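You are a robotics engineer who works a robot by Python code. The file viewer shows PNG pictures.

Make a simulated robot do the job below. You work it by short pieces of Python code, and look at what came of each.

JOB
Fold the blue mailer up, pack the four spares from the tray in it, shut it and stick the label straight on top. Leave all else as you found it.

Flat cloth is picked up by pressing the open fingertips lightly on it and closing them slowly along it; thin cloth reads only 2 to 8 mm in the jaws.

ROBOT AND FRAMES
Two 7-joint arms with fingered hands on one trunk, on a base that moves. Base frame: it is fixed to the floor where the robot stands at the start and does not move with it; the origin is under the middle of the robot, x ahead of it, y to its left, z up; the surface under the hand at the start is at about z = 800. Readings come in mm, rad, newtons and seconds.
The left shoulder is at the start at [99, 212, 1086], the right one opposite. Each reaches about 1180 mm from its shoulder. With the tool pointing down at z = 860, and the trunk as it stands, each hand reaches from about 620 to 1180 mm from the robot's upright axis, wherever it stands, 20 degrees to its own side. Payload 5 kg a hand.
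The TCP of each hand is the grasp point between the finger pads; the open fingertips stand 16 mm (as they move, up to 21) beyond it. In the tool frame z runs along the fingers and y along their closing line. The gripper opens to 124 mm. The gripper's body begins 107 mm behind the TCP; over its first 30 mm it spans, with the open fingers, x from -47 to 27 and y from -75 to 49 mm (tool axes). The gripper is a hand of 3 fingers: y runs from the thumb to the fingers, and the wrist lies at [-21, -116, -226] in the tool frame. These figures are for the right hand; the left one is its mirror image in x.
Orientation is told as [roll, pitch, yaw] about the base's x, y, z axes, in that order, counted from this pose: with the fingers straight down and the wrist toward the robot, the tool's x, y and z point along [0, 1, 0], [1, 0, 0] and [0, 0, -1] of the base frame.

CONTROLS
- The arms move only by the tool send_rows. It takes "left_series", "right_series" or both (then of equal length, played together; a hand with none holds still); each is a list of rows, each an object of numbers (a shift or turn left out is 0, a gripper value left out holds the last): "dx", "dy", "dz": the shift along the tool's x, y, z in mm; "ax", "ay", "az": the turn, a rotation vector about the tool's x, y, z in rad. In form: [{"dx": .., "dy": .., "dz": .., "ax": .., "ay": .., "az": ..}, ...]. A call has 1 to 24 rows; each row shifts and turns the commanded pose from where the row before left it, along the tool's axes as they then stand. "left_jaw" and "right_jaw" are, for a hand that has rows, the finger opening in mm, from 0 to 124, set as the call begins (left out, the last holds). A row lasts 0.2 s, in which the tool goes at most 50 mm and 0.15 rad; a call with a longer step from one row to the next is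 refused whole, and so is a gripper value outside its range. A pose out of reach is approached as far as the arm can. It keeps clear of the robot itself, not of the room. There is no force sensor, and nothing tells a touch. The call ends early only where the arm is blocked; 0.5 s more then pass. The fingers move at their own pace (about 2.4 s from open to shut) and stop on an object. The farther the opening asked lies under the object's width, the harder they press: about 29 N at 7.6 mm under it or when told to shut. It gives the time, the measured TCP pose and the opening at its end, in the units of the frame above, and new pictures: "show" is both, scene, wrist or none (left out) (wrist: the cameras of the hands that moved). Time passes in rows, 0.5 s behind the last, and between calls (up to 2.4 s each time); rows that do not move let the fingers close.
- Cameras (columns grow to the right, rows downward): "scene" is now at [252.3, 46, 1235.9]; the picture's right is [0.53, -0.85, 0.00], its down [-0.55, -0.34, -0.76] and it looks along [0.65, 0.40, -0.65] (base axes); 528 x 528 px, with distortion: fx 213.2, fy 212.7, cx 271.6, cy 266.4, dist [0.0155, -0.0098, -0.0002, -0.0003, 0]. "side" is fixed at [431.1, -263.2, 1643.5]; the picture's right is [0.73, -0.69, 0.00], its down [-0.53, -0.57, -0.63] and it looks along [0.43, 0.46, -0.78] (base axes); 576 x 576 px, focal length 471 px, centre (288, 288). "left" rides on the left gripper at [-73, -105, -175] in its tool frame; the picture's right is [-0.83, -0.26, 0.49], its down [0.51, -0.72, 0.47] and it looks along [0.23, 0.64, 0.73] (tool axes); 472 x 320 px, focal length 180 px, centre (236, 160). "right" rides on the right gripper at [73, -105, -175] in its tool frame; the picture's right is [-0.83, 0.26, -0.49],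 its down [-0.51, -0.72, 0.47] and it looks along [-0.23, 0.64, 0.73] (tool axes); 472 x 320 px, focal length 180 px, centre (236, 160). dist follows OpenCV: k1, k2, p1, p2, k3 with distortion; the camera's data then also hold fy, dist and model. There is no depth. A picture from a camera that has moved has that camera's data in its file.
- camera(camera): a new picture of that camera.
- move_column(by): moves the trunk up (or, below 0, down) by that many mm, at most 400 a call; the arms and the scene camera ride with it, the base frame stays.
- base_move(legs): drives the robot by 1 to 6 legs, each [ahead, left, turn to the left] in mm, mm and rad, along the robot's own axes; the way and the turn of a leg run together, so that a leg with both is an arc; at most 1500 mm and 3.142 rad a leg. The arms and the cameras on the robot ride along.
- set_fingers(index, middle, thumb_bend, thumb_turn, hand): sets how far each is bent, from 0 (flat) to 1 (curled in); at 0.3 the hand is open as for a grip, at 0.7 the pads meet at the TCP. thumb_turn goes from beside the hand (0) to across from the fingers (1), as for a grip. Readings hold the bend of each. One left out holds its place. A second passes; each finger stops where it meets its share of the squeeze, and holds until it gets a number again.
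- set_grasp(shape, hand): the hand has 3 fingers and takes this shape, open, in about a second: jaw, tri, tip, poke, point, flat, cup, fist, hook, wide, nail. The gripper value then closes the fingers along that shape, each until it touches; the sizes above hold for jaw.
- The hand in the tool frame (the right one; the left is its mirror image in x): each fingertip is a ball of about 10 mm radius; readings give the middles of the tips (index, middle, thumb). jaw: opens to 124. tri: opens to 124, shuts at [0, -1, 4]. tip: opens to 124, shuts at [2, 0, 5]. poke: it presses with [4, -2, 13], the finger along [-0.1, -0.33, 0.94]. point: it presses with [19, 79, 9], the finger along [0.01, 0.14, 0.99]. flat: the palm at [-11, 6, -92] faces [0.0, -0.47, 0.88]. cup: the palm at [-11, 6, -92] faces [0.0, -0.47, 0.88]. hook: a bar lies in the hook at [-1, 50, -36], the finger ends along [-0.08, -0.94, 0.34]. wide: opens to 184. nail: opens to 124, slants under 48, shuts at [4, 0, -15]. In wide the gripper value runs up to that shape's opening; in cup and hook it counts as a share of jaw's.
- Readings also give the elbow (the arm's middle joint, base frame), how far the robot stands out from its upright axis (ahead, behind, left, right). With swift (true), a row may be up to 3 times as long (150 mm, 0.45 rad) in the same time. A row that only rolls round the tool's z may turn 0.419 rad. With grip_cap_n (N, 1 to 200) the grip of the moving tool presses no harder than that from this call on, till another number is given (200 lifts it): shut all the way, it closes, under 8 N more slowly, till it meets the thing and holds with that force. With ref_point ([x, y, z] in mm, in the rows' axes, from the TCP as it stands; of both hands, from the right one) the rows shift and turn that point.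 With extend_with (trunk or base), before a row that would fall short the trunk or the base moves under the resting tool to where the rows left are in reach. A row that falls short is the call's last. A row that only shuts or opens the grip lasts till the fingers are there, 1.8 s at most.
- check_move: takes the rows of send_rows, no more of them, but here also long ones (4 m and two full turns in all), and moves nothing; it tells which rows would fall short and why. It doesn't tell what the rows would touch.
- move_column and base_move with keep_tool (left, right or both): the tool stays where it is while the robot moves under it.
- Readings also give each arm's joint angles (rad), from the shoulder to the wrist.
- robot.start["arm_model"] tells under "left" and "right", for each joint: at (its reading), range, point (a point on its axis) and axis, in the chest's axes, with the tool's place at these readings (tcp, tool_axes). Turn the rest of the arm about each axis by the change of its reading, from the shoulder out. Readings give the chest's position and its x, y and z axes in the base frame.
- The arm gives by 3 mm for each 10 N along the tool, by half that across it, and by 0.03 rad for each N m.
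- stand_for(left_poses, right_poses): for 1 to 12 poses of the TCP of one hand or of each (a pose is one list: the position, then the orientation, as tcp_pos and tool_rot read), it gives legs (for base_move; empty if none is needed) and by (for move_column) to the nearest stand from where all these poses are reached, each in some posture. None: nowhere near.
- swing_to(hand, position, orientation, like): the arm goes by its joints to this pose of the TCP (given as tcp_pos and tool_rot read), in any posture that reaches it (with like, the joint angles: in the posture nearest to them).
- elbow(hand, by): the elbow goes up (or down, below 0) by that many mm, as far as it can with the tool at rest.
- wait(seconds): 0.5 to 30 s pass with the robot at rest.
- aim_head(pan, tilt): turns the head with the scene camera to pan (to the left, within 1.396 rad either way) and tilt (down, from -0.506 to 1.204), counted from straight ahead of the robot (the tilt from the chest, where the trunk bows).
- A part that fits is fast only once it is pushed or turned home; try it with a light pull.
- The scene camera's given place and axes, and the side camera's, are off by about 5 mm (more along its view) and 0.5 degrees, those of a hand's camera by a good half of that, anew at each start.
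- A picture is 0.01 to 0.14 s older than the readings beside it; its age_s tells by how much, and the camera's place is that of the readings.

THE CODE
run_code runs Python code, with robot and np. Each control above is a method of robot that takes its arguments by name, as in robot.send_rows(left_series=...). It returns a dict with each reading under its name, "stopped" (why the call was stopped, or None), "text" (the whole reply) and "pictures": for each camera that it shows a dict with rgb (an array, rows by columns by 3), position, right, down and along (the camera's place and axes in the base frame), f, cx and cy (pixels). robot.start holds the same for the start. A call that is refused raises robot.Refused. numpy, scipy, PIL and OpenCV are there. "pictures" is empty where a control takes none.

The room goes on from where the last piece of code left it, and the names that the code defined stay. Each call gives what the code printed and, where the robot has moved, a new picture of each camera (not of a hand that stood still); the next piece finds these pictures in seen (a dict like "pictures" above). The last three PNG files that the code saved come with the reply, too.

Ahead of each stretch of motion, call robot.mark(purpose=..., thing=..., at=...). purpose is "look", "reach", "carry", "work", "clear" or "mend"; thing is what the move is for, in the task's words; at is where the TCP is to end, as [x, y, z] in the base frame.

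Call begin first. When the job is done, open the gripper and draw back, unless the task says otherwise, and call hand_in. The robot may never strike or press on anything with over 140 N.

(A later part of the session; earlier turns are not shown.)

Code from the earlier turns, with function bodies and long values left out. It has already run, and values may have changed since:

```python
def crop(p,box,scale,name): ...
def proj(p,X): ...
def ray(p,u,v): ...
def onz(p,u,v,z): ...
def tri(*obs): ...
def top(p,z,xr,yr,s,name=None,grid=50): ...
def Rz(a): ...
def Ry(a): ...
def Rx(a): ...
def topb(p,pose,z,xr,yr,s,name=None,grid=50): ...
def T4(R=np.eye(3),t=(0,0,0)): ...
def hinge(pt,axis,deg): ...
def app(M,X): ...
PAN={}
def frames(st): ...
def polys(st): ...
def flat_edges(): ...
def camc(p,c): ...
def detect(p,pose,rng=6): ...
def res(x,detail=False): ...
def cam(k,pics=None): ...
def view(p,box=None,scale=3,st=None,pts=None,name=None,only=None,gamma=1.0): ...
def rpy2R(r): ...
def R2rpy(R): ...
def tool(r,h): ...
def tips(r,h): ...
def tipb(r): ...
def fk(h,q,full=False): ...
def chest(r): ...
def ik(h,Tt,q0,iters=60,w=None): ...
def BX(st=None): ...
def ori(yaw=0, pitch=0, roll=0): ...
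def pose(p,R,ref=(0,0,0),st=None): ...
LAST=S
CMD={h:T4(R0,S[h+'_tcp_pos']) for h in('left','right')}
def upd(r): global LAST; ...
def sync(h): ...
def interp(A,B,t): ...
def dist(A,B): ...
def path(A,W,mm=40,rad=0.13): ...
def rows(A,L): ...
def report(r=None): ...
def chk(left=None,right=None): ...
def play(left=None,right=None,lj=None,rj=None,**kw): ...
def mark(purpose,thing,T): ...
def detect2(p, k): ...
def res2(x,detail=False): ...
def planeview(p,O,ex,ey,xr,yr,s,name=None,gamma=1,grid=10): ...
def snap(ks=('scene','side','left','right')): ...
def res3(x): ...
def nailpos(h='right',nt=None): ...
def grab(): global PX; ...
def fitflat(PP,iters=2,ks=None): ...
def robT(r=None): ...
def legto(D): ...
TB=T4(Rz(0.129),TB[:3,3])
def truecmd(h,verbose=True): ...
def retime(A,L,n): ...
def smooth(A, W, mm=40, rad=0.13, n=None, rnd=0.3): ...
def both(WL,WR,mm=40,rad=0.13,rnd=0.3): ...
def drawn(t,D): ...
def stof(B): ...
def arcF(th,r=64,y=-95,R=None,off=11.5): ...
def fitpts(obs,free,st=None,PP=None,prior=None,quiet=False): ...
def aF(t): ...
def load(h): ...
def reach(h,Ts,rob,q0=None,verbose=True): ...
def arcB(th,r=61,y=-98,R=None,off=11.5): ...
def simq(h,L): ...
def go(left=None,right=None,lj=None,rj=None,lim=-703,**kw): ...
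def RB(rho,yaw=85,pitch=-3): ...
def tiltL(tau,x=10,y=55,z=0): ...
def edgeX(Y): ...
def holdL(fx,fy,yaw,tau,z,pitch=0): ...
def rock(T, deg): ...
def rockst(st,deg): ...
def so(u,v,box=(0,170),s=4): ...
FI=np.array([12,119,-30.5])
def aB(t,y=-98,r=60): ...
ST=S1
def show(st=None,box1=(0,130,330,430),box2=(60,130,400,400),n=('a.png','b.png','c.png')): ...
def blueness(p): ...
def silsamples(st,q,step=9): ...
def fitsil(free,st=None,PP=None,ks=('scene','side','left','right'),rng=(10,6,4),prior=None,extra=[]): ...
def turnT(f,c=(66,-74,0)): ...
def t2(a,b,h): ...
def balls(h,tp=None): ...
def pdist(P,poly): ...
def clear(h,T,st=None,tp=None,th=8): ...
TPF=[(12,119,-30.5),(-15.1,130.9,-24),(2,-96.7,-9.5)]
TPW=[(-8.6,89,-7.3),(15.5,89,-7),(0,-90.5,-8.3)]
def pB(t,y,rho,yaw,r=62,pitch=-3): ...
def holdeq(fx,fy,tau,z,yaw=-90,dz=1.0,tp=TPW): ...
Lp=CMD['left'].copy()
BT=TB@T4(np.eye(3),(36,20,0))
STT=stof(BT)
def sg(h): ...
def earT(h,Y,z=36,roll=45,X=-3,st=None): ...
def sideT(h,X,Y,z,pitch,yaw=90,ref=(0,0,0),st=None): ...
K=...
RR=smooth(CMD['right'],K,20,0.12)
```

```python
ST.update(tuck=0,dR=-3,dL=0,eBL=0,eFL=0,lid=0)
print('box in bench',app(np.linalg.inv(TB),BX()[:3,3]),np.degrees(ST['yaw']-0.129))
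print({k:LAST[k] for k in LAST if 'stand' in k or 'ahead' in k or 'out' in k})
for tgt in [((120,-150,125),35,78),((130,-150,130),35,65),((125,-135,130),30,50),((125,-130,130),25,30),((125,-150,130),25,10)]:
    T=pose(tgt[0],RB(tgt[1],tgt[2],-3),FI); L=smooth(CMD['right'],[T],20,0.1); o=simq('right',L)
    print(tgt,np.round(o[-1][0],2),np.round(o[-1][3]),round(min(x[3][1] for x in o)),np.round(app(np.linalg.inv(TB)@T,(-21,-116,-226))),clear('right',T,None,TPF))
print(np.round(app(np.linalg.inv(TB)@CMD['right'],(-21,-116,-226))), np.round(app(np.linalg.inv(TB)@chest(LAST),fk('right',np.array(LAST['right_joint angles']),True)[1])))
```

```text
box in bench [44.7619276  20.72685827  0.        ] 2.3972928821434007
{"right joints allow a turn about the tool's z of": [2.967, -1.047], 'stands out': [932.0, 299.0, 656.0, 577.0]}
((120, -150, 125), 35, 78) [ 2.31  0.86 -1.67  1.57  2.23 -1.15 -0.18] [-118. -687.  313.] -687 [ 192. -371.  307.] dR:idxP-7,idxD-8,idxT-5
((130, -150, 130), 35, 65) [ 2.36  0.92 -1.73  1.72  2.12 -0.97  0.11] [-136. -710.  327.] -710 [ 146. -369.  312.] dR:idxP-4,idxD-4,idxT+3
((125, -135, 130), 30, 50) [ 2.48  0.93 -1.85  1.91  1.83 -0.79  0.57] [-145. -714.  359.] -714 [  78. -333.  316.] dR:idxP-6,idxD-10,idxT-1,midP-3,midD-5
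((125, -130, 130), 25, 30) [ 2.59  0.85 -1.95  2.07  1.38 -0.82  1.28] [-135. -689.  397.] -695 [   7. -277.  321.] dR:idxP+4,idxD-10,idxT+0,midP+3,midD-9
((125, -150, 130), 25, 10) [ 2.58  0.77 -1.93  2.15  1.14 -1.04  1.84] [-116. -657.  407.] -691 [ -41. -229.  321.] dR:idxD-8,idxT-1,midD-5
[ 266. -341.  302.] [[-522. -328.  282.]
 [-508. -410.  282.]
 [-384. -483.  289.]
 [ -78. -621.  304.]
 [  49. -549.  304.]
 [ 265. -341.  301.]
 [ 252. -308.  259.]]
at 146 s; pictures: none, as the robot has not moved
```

```python
Bi=np.linalg.inv(BX())
def earT(h,Y,z=32,roll=45,X=0,st=None,yaw=0): return pose((X,sg(h)*Y,z),ori(yaw,0,-sg(h)*roll),st=st)
up=CMD['left'].copy(); up[2,3]+=45
K=[up,pose((5,150,115),Rz(np.radians(20))@Ry(-np.radians(35))@ori(-90,-10)),earT('left',255,120,50)]
LL=smooth(CMD['left'],K,30,0.13)
for T in LL: print(np.round(app(Bi,T[:3,3])),clear('left',T,None,TPW))
RR=smooth(CMD['right'],[pose((150,-160,130),RB(35,80,-3),FI)],n=len(LL))
print(np.round(simq('right',RR)[-1][3]),np.round(simq('left',LL)[-1][0],2))
for bx in(-690,-720):
    rob=TB@T4(np.eye(3),(bx,20,-800)); reach('right',[RR[-1]],rob); reach('left',[LL[-1]],rob,simq('left',LL)[-1][0])
print(legto(np.linalg.inv(robT())@TB@T4(np.eye(3),(-710,20,-800))))
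```

```text
[29. 84. 25.] 
[25. 94. 51.] 
[ 19. 110.  70.] 
[ 14. 126.  88.] 
[  9. 141. 102.] 
[  7. 152. 109.] 
[  5. 162. 113.] 
[  4. 170. 115.] 
[  4. 177. 116.] 
[  3. 185. 117.] 
[  3. 192. 117.] 
[  3. 199. 117.] 
[  2. 206. 118.] 
[  2. 213. 118.] 
[  2. 220. 118.] 
[  1. 227. 119.] 
[  1. 234. 119.] 
[  1. 241. 119.] 
[  0. 248. 120.] 
[ -0. 255. 120.] 
[-104. -668.  312.] [ 1.12  0.86  0.02  1.68  1.62 -1.37  0.41]
   right e 0.000 m 0.46 [ 2.29  0.67 -1.7   0.96  2.37 -1.54 -0.7 ] [-268. -474.  314.]
   left e 0.000 m 0.50 [ 1.04  0.85 -0.06  2.01  1.34 -1.19  0.84] [-456.  589.    6.]
   right e 0.000 m 0.40 [ 2.29  0.58 -1.71  0.77  2.39 -1.6  -0.77] [-272. -435.  313.]
   left e 0.000 m 0.58 [ 1.11  0.82 -0.1   1.93  1.33 -1.2   0.81] [-462.  577.    7.]
[-52.40580610853065, 243.9957605010077, -0.17599999999999996]
at 146 s; pictures: none, as the robot has not moved
```

```python
mark('reach','ears of the blue mailer',LL[-1])
r=go(left=LL,right=RR,lj=184)
leg=legto(np.linalg.inv(robT())@TB@T4(np.eye(3),(-710,20,-800)))
r=upd(robot.base_move(legs=[leg],keep_tool='both'))
truecmd('left'); truecmd('right')
print('robot',app(np.linalg.inv(TB),robT()[:3,3]),LAST['robot x, y, heading'],'elbow',app(np.linalg.inv(TB),LAST['right_elbow']))
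PX=grab(); ST.update(fitsil(['x','y','yaw','F','B','lid','tuck','dL','dR','eBR','eBL','eFL'],rng=(10,6,4))); report(); show(box2=(90,130,430,400))
```

```text
right elbow y min/end -668 -668
right elbow now [-105. -671.  308.]
left 6 shift from my record [ 0.2 -1.4 -1.5] [-0.006 -0.006 -0.   ]
right 4 shift from my record [ 0.3 -1.8 -0.2] [0.004 0.004 0.006]
robot [-715.77255165   16.11266157 -800.        ] [-168.0, 283.9, 0.125] elbow [-205.37341082 -445.17922763  302.7       ]
x=584.6(0) y=385.6(0) yaw=0.166(0.001) F=78.0(0) B=74.7(1) lid=-1.8(1) tuck=3.1(1) dL=-1.1(1) dR=-13.7(1) eBR=9.5(1) eBL=-2.0(1) eFL=-0.1(1) | n 857 med 0.3
left tcp [ -1.3 254.  119.5] err [-1.2 -0.1  1. ] [0.001 0.003 0.004] gap 183.6 q [1.08, 0.82, -0.07, 1.96, 1.33, -1.21, 0.82]
    tips(box) [[99.7, 263.5, 139.3], [99.4, 278.4, 119.0], [-104.2, 267.0, 132.3]] tool [[-9.6, 101.1, -19.2], [15.6, 100.9, -17.7], [-1.2, -102.8, -19.0]] [0.15, 0.16, 0.0, 1.0]
right tcp [  95.8 -268.6  112.5] err [ 0.6  0.2 -0.1] [ 0.001  0.    -0.001] gap 202.2 q [2.25, 0.62, -1.6, 0.85, 2.31, -1.61, -0.72]
    tips(box) [[149.1, -160.1, 132.7], [174.5, -160.3, 109.7], [58.1, -355.8, 134.1]] tool [[15.6, 117.6, -31.1], [-15.1, 130.9, -24.0], [2.3, -96.8, -10.1]] [0.0, 0.0, 0.03, 0.97]
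at 157 s; pictures: scene, right, left, side, a.png, b.png, c.png
```

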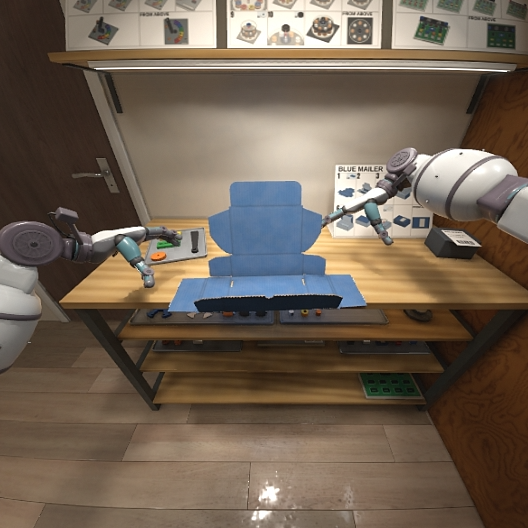

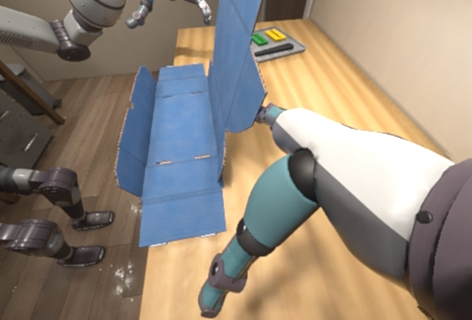

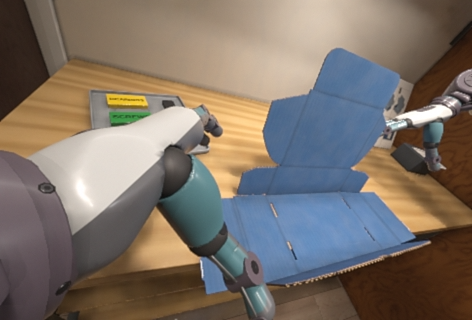

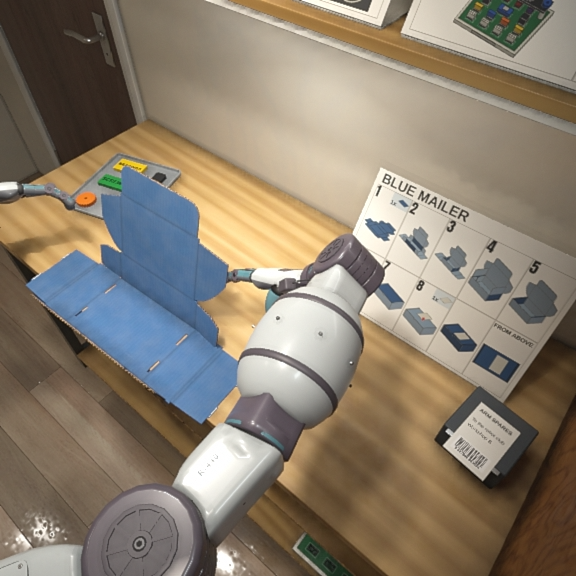

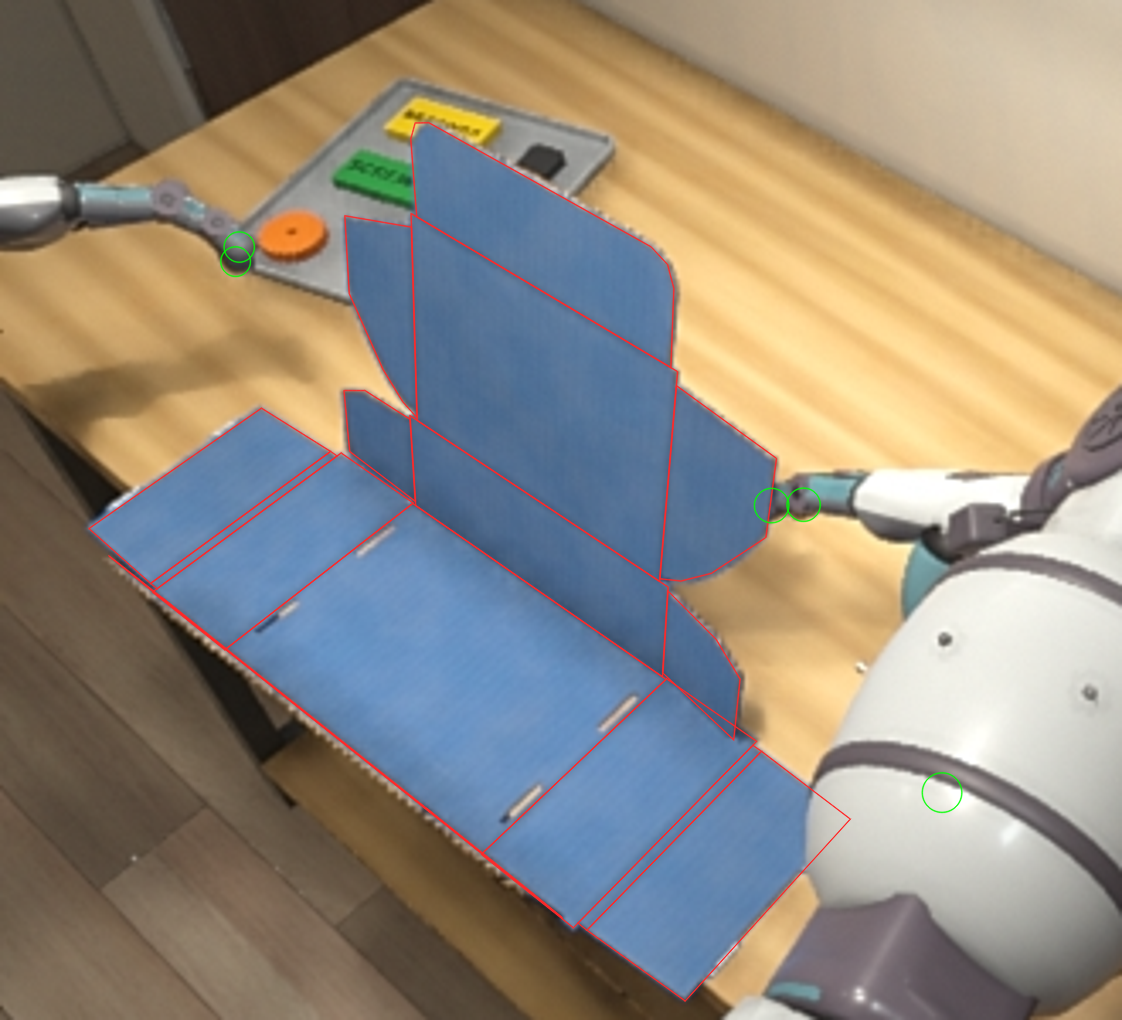

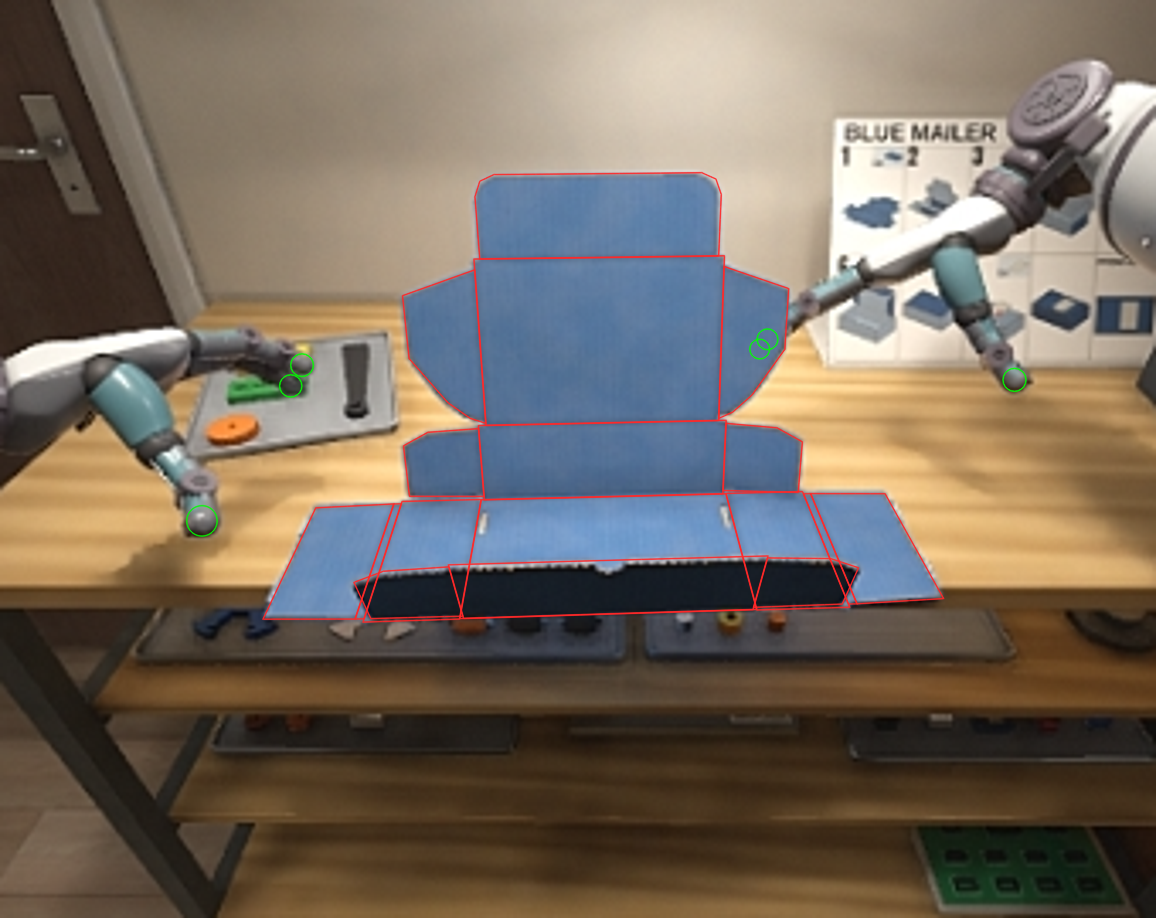

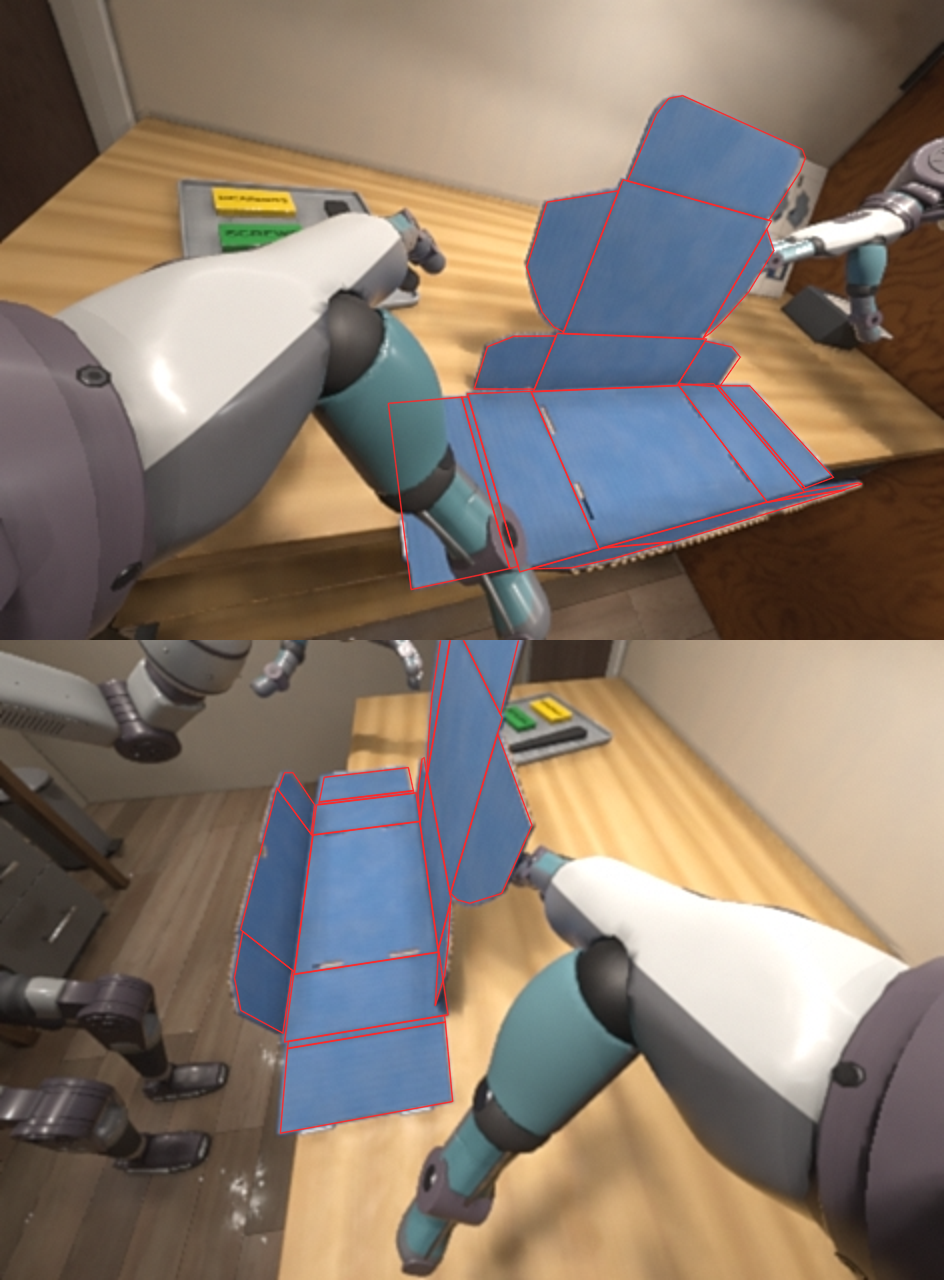

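```python
def tpw(h,g):
    z=np.interp(g,[0,30,60,90,124,158,184],[5,9,10.5,9,4,-7.5,-18.5]); m=1 if h=='right' else -1; y=g/2+10
    return [(9*m,y,z),(-15.5*m,y,z),(0,-y-0.5,z-1)]
def pen(h,T,st,tp,k):
    Bs=balls(h,tp); C=app(T,[b[1] for b in Bs]); r=np.array([b[2] for b in Bs])
    d=pdist(app(np.linalg.inv(frames(st)[k]),C),PAN[k][3])-r-1.5; return d.min(),Bs[d.argmin()][0]
def pushang(h,T,st,tp,k,hi=178):
    for a in range(hi,-20,-2):
        d,n=pen(h,T,dict(st,**{k:a}),tp,k)
        if d<0: return a,n
    return None
def eT(h,Y,z,roll,g,st=None,X=1): return pose((X,sg(h)*Y,z),ori(0,0,-sg(h)*roll),(-sg(h)*4.5,0,tpw(h,g)[0][2]),st)
h='right'
for Y,z,roll,g,ln in((225,33,50,184,0),(195,33,50,184,0),(170,33,50,184,0),(164,33,48,140,0),(158,33,45,95,-4),(140,33,40,55,-4),(127,33,37,42,0),(100,32,32,42,4),(84,31,30,66,8),(80,31,30,70,8)):
    st=dict(ST,F=78-ln,B=74.5-ln); T=eT(h,Y,z,roll,g); tp=tpw(h,g)
    a=pushang(h,T,st,tp,'eFR',min(178,int(300-1.3*Y)));b=pushang(h,T,st,tp,'eBR',min(178,int(300-1.3*Y)))
    print(Y,g,a,b,'|',clear(h,T,dict(st,eFR=(a or [0])[0]+3,eBR=(b or [0])[0]+3),tp,5))
```

```text
225 184 None None | 
195 184 None (-6, 'idxT') | eBR:idxD+3,idxT+2
170 184 (3, 'thD') (3, 'idxD') | eFR:thD+2 eBR:idxD+2
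164 140 (20, 'thD') (20, 'idxT') | eFR:thD+3 eBR:idxD+3,idxT+1
158 95 (40, 'thT') (46, 'idxT') | eFR:thT+2 eBR:idxT+1
140 55 (70, 'thT') (78, 'idxT') | eFR:thT+2 eBR:idxT+1
127 42 (86, 'thT') (94, 'idxT') | eFR:thT+2 eBR:idxT+2
100 42 (114, 'thT') (122, 'idxT') | eFR:thT+1 eBR:idxD+5,idxT+2
84 66 (136, 'thT') (142, 'idxT') | eFR:thT+1 eBR:idxT+2
80 70 (142, 'thT') (146, 'idxT') | eFR:thT+2 eBR:idxT+2
at 157 s; pictures: none, as the robot has not moved
```

```python
ST.update(dR=-10,tuck=0,lid=0,dL=0,eFL=0)
WR=[pose((45,-290,105),ori(35,0,45)),eT('right',255,55,50,184),eT('right',205,33,50,184)]
WL=[eT('left',250,60,50,184),eT('left',205,33,50,184)]
LL,RR=both(WL,WR,30,0.13)
print(len(RR),[clear('right',T,None,tpw('right',184)) for T in RR],[clear('left',T,None,tpw('left',184)) for T in LL][-4:])
o=simq('right',RR); print([np.round(x[0],2).tolist() for x in o[::3]], np.round(o[-1][3]))
mark('reach','ears of the blue mailer',RR[-1])
upd(robot.set_grasp(shape='wide',hand='right'))
r=go(left=LL,right=RR,rj=184)
PX=grab(); report(); show(box2=(90,130,430,400))
```

```text
11 ['', '', '', '', '', '', '', '', '', '', 'bench:midT+8'] ['', '', '', 'eBL:idxT+8 bench:midT+8']
[[2.23, 0.7, -1.59, 0.94, 2.35, -1.52, -0.62], [2.16, 0.93, -1.55, 1.22, 2.45, -1.24, -0.35], [2.09, 1.13, -1.57, 1.58, 2.37, -0.78, -0.02], [2.2, 1.2, -1.84, 1.87, 1.93, -0.32, 0.6]] [-393. -621.  279.]
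right elbow y min/end -632 -620
right elbow now [-389. -620.  286.]
left tcp [  0.7 194.3  16.7] err [-0.3  0.6 -1. ] [0.001 0.005 0.004] gap 183.6 q [0.97, 0.71, -0.17, 1.97, 1.17, -1.09, 0.79]
    tips(box) [[101.8, 203.3, 35.9], [101.5, 218.3, 15.6], [-102.1, 207.7, 30.4]] tool [[-9.6, 101.1, -19.2], [15.6, 100.9, -17.7], [-1.2, -102.8, -19.0]] [0.15, 0.16, 0.0, 1.0]
right tcp [   2.3 -192.4   17.1] err [ 1.3  1.3 -0.6] [-0.003  0.001 -0.   ] gap 183.4 q [2.27, 1.15, -1.95, 1.88, 1.84, -0.24, 0.71]
    tips(box) [[103.3, -202.3, 34.8], [104.4, -216.2, 15.8], [-100.3, -206.8, 30.1]] tool [[7.3, 101.0, -19.0], [-16.2, 102.1, -17.4], [0.6, -102.6, -19.3]] [0.14, 0.16, 0.0, 1.0]
at 161 s; pictures: scene, right, left, side, a.png, b.png, c.png
```

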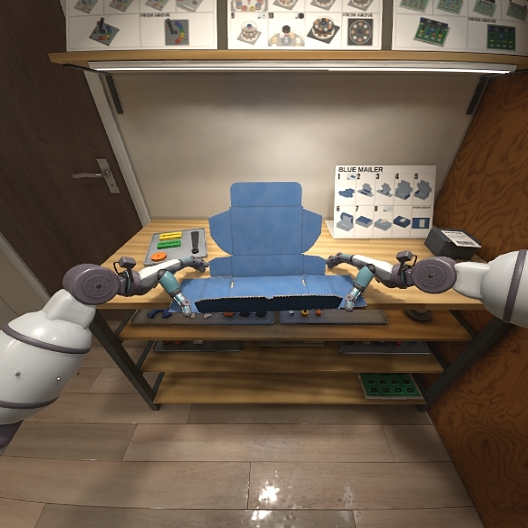

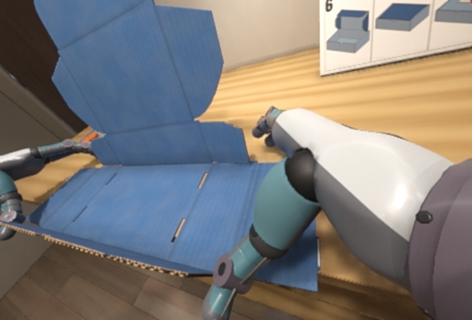

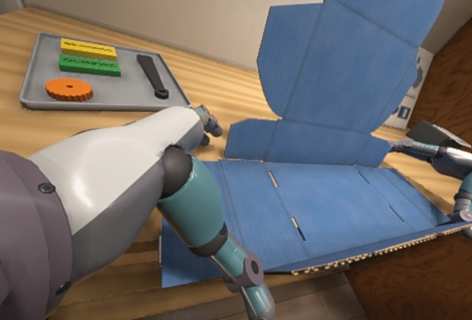

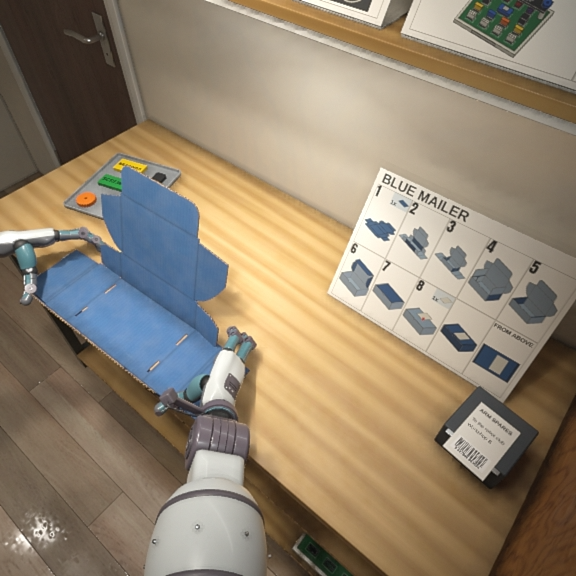

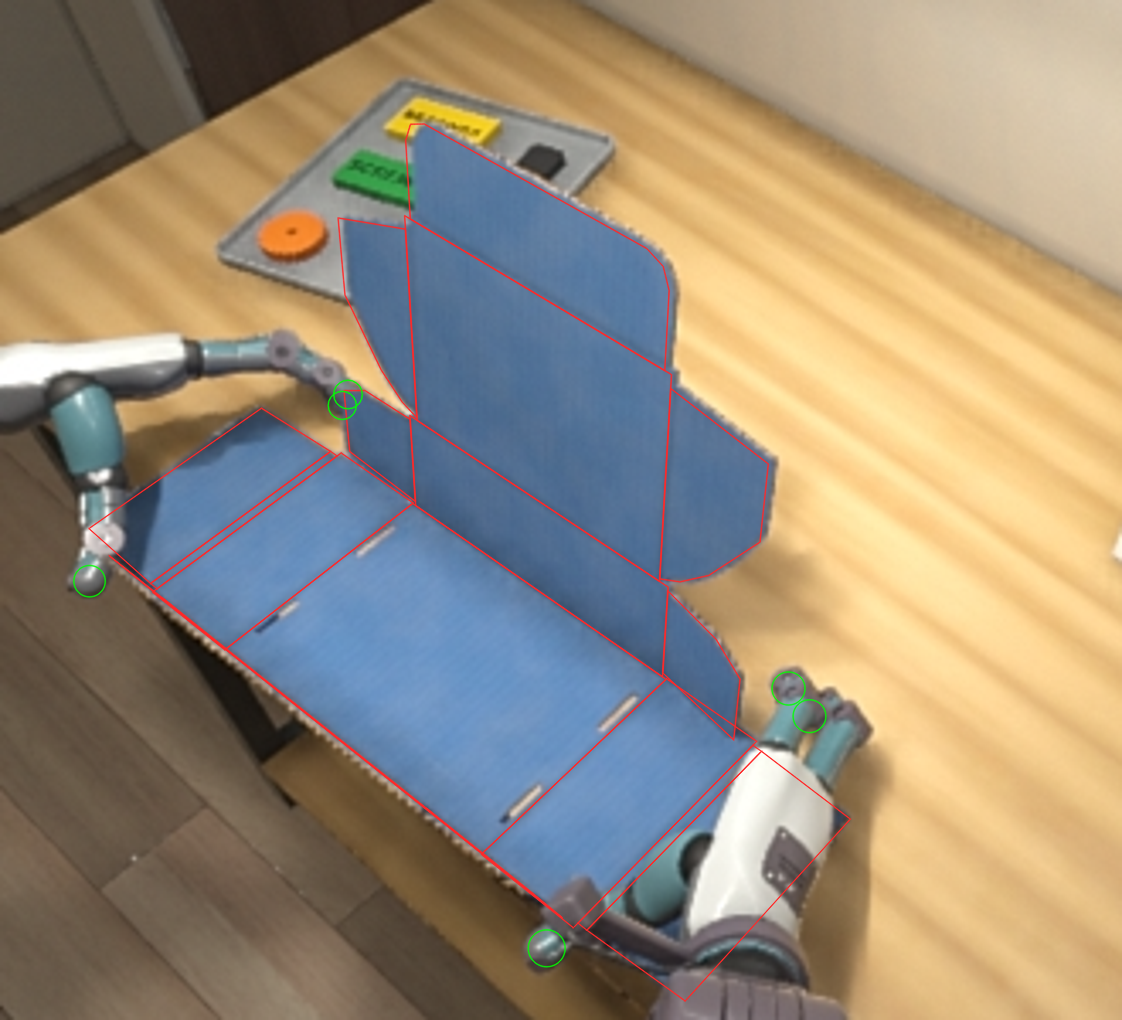

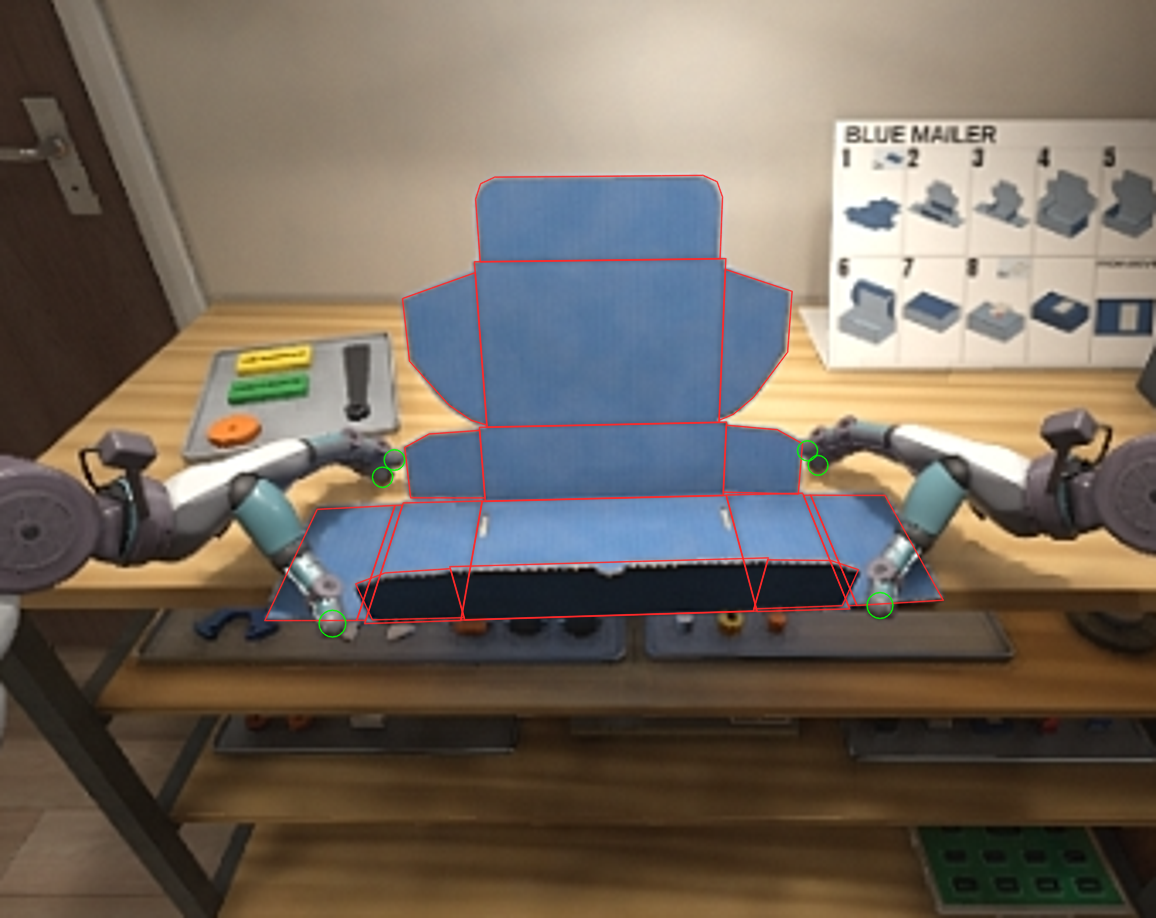

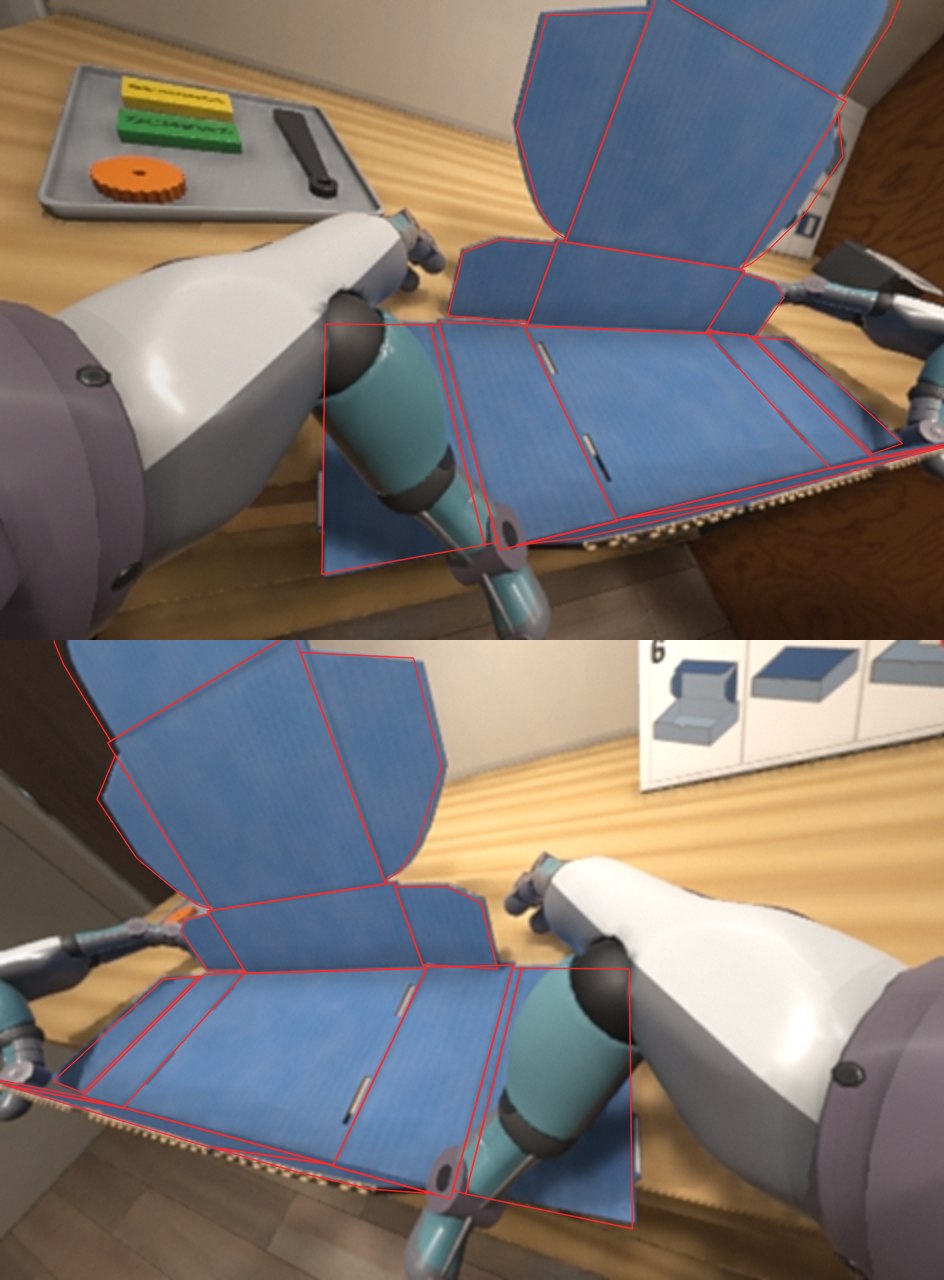

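```python
mark('work','ears of the blue mailer',eT('right',84,31,30,66))
upd(robot.elbow(hand='right',by=-230)); truecmd('right'); print(np.round(LAST['right_joint angles'],2),app(np.linalg.inv(TB),LAST['right_elbow']))
B0=BX(); B1=TB@T4(np.eye(3),(36,20,0))
def stf(f): return stof(interp(B0,B1,f))
def ears(keys,g):
    P={h:[eT(h,Y,z,ro,gg,stf(f)) for Y,z,ro,gg,f in keys] for h in('left','right')}
    return go(left=P['left'],right=P['right'],lj=g,rj=g)
ears([(195,34,50,184,0),(184,34,50,184,0),(174,35,50,180,0),(168,35,50,170,0)],None)
print(LAST['left_finger_gap'],LAST['right_finger_gap'])
ears([(168,35,49,155,0),(166,35,49,140,.1),(164,35,48,126,.2),(162,35,47,113,.3),(160,34,46,102,.4),(158,34,45,95,.5)],95)
print(LAST['left_finger_gap'],LAST['right_finger_gap'])
ST.update(stf(.5)); PX=grab(); ST.update(fitsil(['x','y','yaw','F','B','lid','eBR','eBL','eFL','eFR'],dict(ST,F=82,B=78,eBR=46,eBL=46,eFL=42,eFR=42),rng=(10,6,4))); report(); show(box2=(90,130,430,400))
```

```text
right 6 shift from my record [-0.  -0.3  0.2] [ 0.    -0.002  0.002]
[ 1.2   0.96 -0.55  1.88  1.4  -0.82  0.77] [-434.73616319 -572.32991707   54.8       ]
right elbow y min/end -572 -564
right elbow now [-421. -563.   48.]
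183.6 183.5
right elbow y min/end -571 -571
right elbow now [-414. -569.   61.]
154.6 141.4
x=589.5(1) y=388.6(1) yaw=0.133(0.006) F=89.5(4) B=81.6(3) lid=-2.0(4) eBR=54.9(3) eBL=51.4(2) eFL=33.4(4) eFR=42.0(25) | n 110 med 1.24
left tcp [-10.5 163.9  38.5] err [ 0.1 -0.7  1.8] [-0.003 -0.    -0.008] gap 154.6 q [1.07, 0.71, -0.24, 2.0, 1.1, -1.18, 0.85]
    tips(box) [[84.4, 169.6, 54.9], [50.6, 171.6, 23.9], [-98.6, 168.7, 43.2]] tool [[-8.1, 95.0, -15.1], [15.4, 61.2, 5.2], [0.5, -88.0, -7.2]] [0.19, 0.37, 0.0, 1.0]
right tcp [  -6.8 -167.7   36. ] err [-1.1  1.7 -0.7] [-0.002  0.002 -0.004] gap 141.4 q [1.26, 0.94, -0.58, 1.97, 1.23, -0.92, 0.94]
    tips(box) [[65.9, -163.1, 42.8], [57.0, -174.8, 23.0], [-76.9, -168.9, 36.1]] tool [[7.6, 72.7, -2.3], [-14.6, 63.7, 3.6], [-0.3, -70.2, -0.3]] [0.33, 0.35, 0.1, 1.0]
at 169 s; pictures: scene, right, left, side, a.png, b.png, c.png
```

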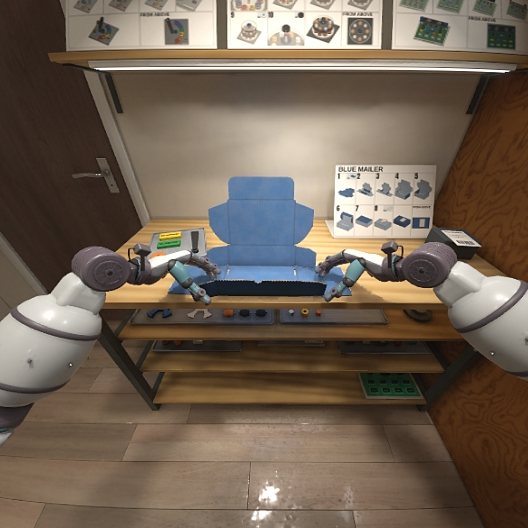

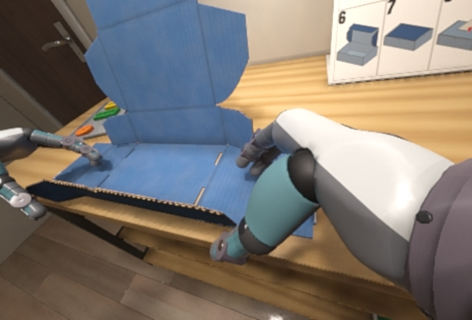

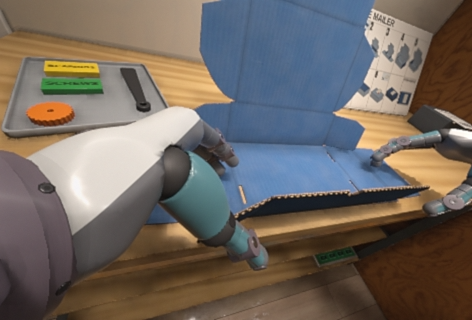

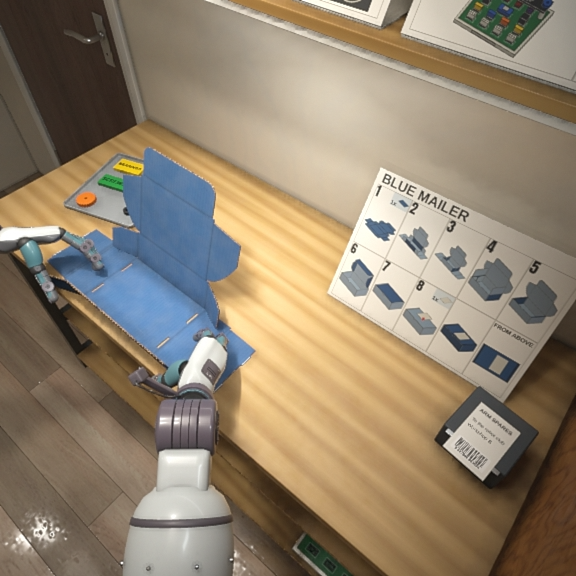

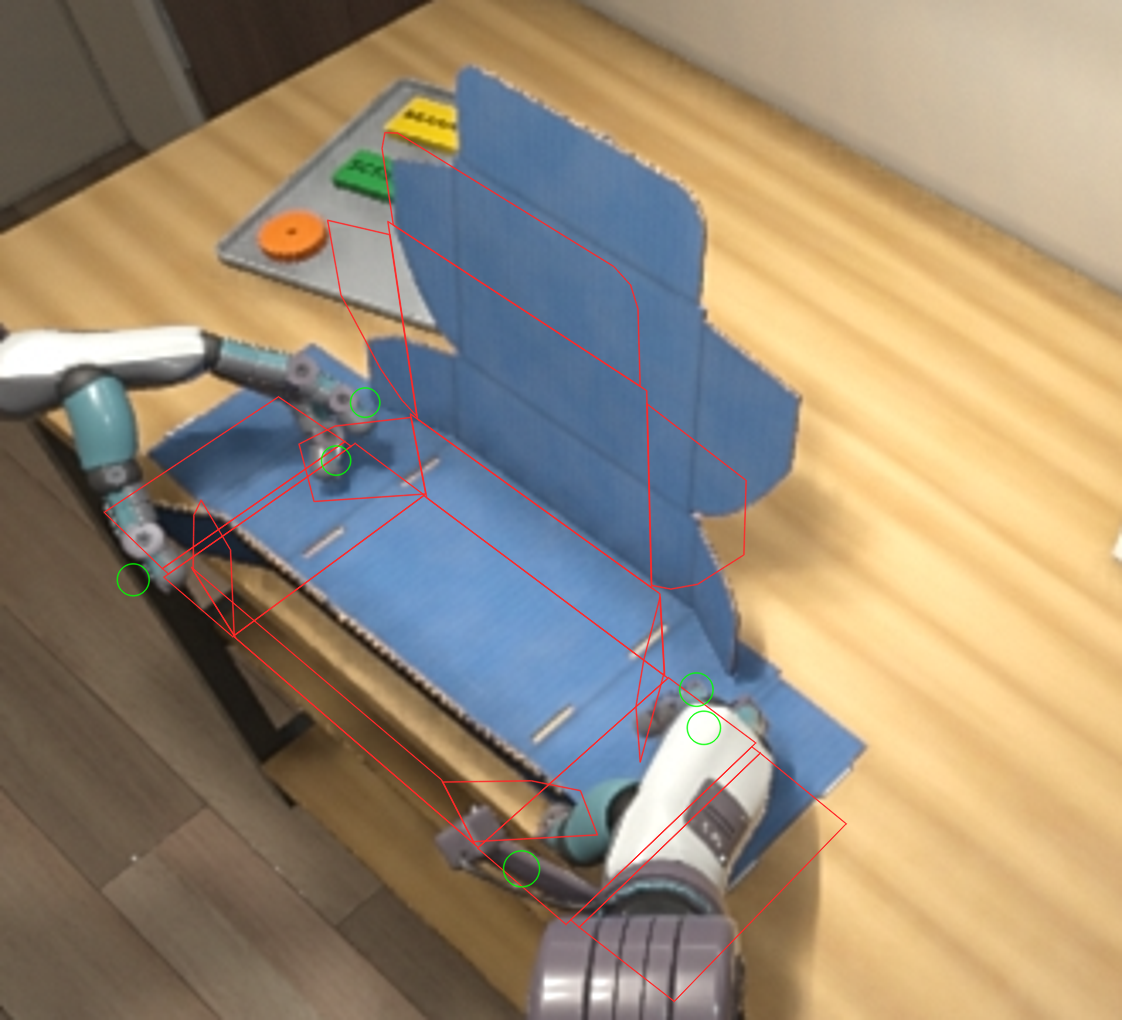

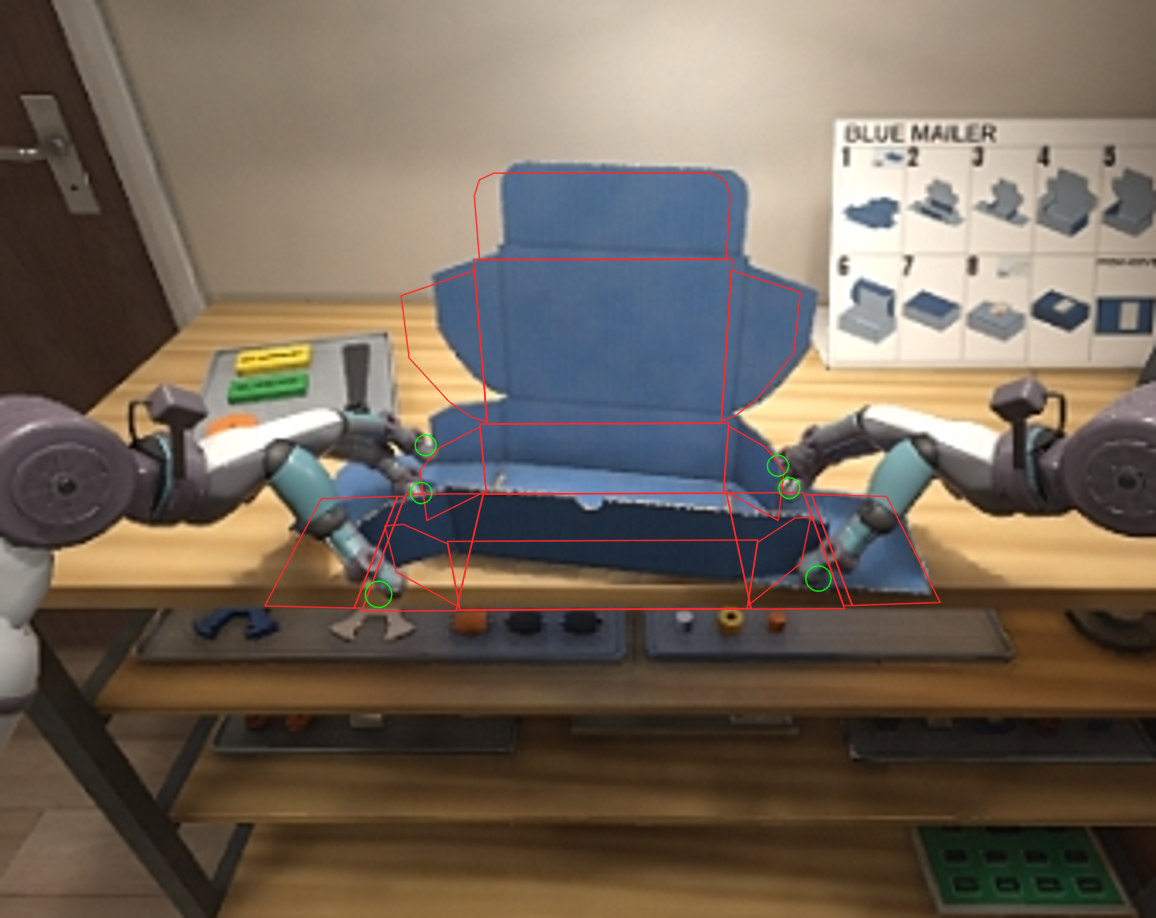

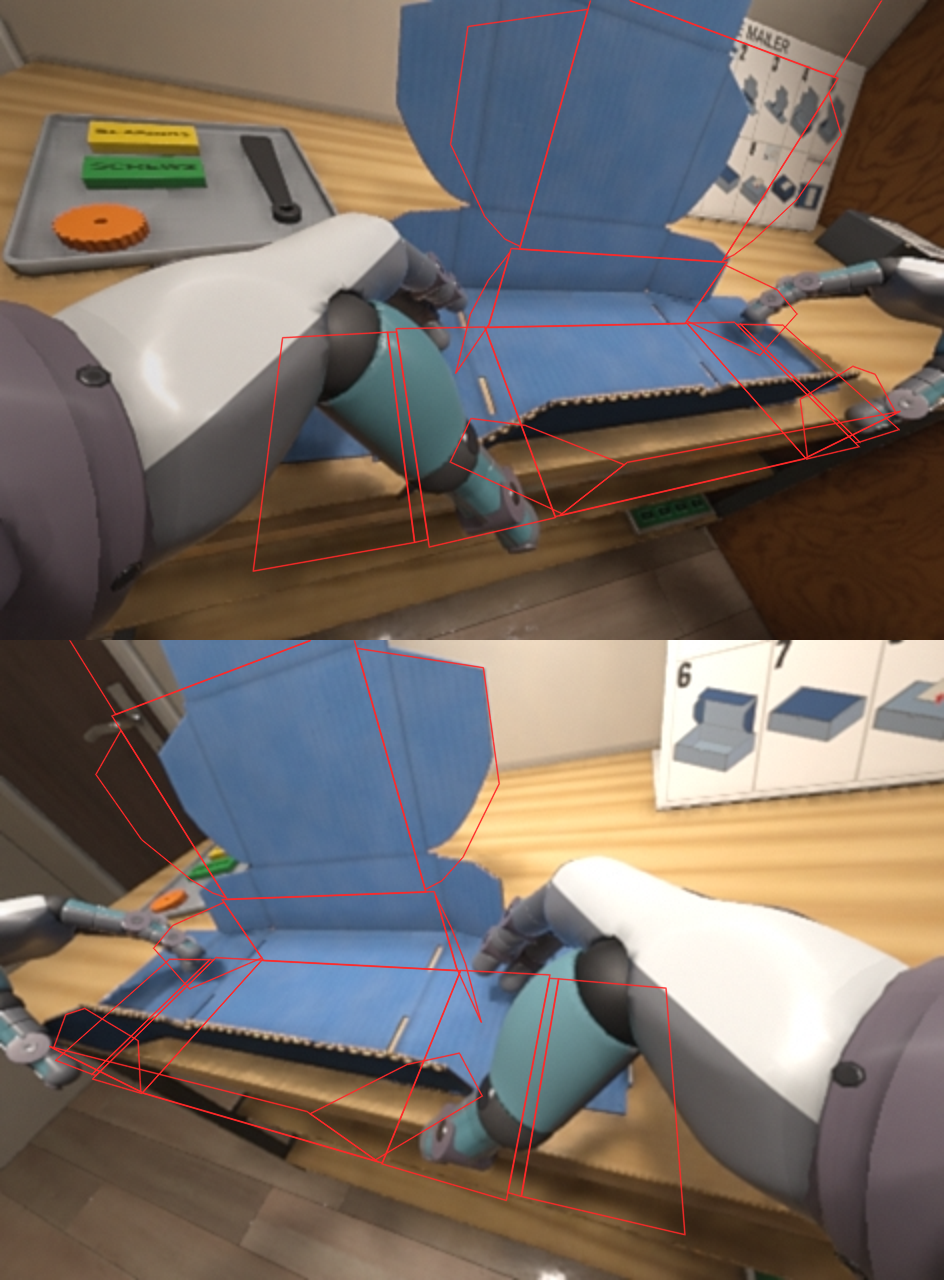

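```python
r=robot.camera(camera='scene'); print([k for k in r if k!='pictures']); print(r['text'][:1500])
PX=grab()
s=lambda u,v:so(u,v,(0,130),3.4); c=lambda u,v:so(u,v,(90,130),3.4)
obs=[('side',s(420,473),'base',(40.5,114)),('side',s(323,541),'base',(-40.5,114)),('side',s(648,642),'base',(40.5,-114)),('side',s(553,724),'base',(-40.5,-114)),
('side',s(866,746),'iR',(70.5,-275.8)),('side',s(149,455),'iL',(-70.5,275.8)),('side',s(313,344),'iL',(70.5,275.8)),('scene',c(934,593),'iR',(-70.5,-275.8)),
('side',s(458,352),'B',(152,112)),('side',s(697,515),'B',(152,-112)),('scene',c(505,398),'B',(152,112)),('scene',c(730,417),'B',(152,-112)),('scene',c(452,560),'F',(-76.6,116.6)),('scene',c(450,490),'F',(-151.6,116.6)),('right',(404/2,(1034-640)/2),'base',(-40.5,-114)),('left',(487/2,396/2),'base',(-40.5,114))]
st=fitpts(obs,['x','y','z','yaw','pitch','roll','F','B'],dict(ST,x=650,yaw=0.0,F=78,B=75,eBR=15,eBL=5,eFL=5,eFR=5,lid=0),prior=dict(x=50,y=50,z=20,yaw=.3,pitch=.3,roll=.3))
ST.update(fitsil(['x','y','z','yaw','pitch','roll','F','B','lid','eBR','eBL','eFL','eFR','oL','oR'],st,rng=(10,6,4),prior=dict(z=10,oL=5,oR=5))); show(box2=(90,130,430,400))
print('box in bench',app(np.linalg.inv(TB),BX()[:3,3]),np.degrees(ST['yaw']-0.129))
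```

```text
['stopped', 'text', 'taken']
taken
{'x': 634.314, 'y': 416.278, 'z': 803.12, 'yaw': 0.131, 'pitch': -0.022, 'roll': 0.004, 'F': 107.502, 'B': 74.386} res [0.5, -0.4, 0.9, 0.7, 0.8, 0.1, 0.7, 0.9, 1.6, 0.8, -0.4, 0.0, 0.2, -0.3, -11.7, -8.7, 0.6, 0.6, -0.5, 0.4, -10.1, -1.7, -10.2, -7.2, -2.4, 2.4, -3.8, -0.7, -1.9, 0.9, 1.6, -0.0]
x=641.6(0) y=419.0(0) z=803.6(1) yaw=0.111(0.002) pitch=0.046(0.008) roll=0.002(0.002) F=80.3(2) B=77.0(1) lid=-1.7(1) eBR=26.5(1) eBL=17.1(2) eFL=-21.8(1) eFR=-3.1(2) oL=-1.4(0) oR=-0.7(1) | n 513 med 0.3
box in bench [104.52414463  45.8997855    0.        ] -1.0367913293346607
at 170 s; pictures: a.png, b.png, c.png
```

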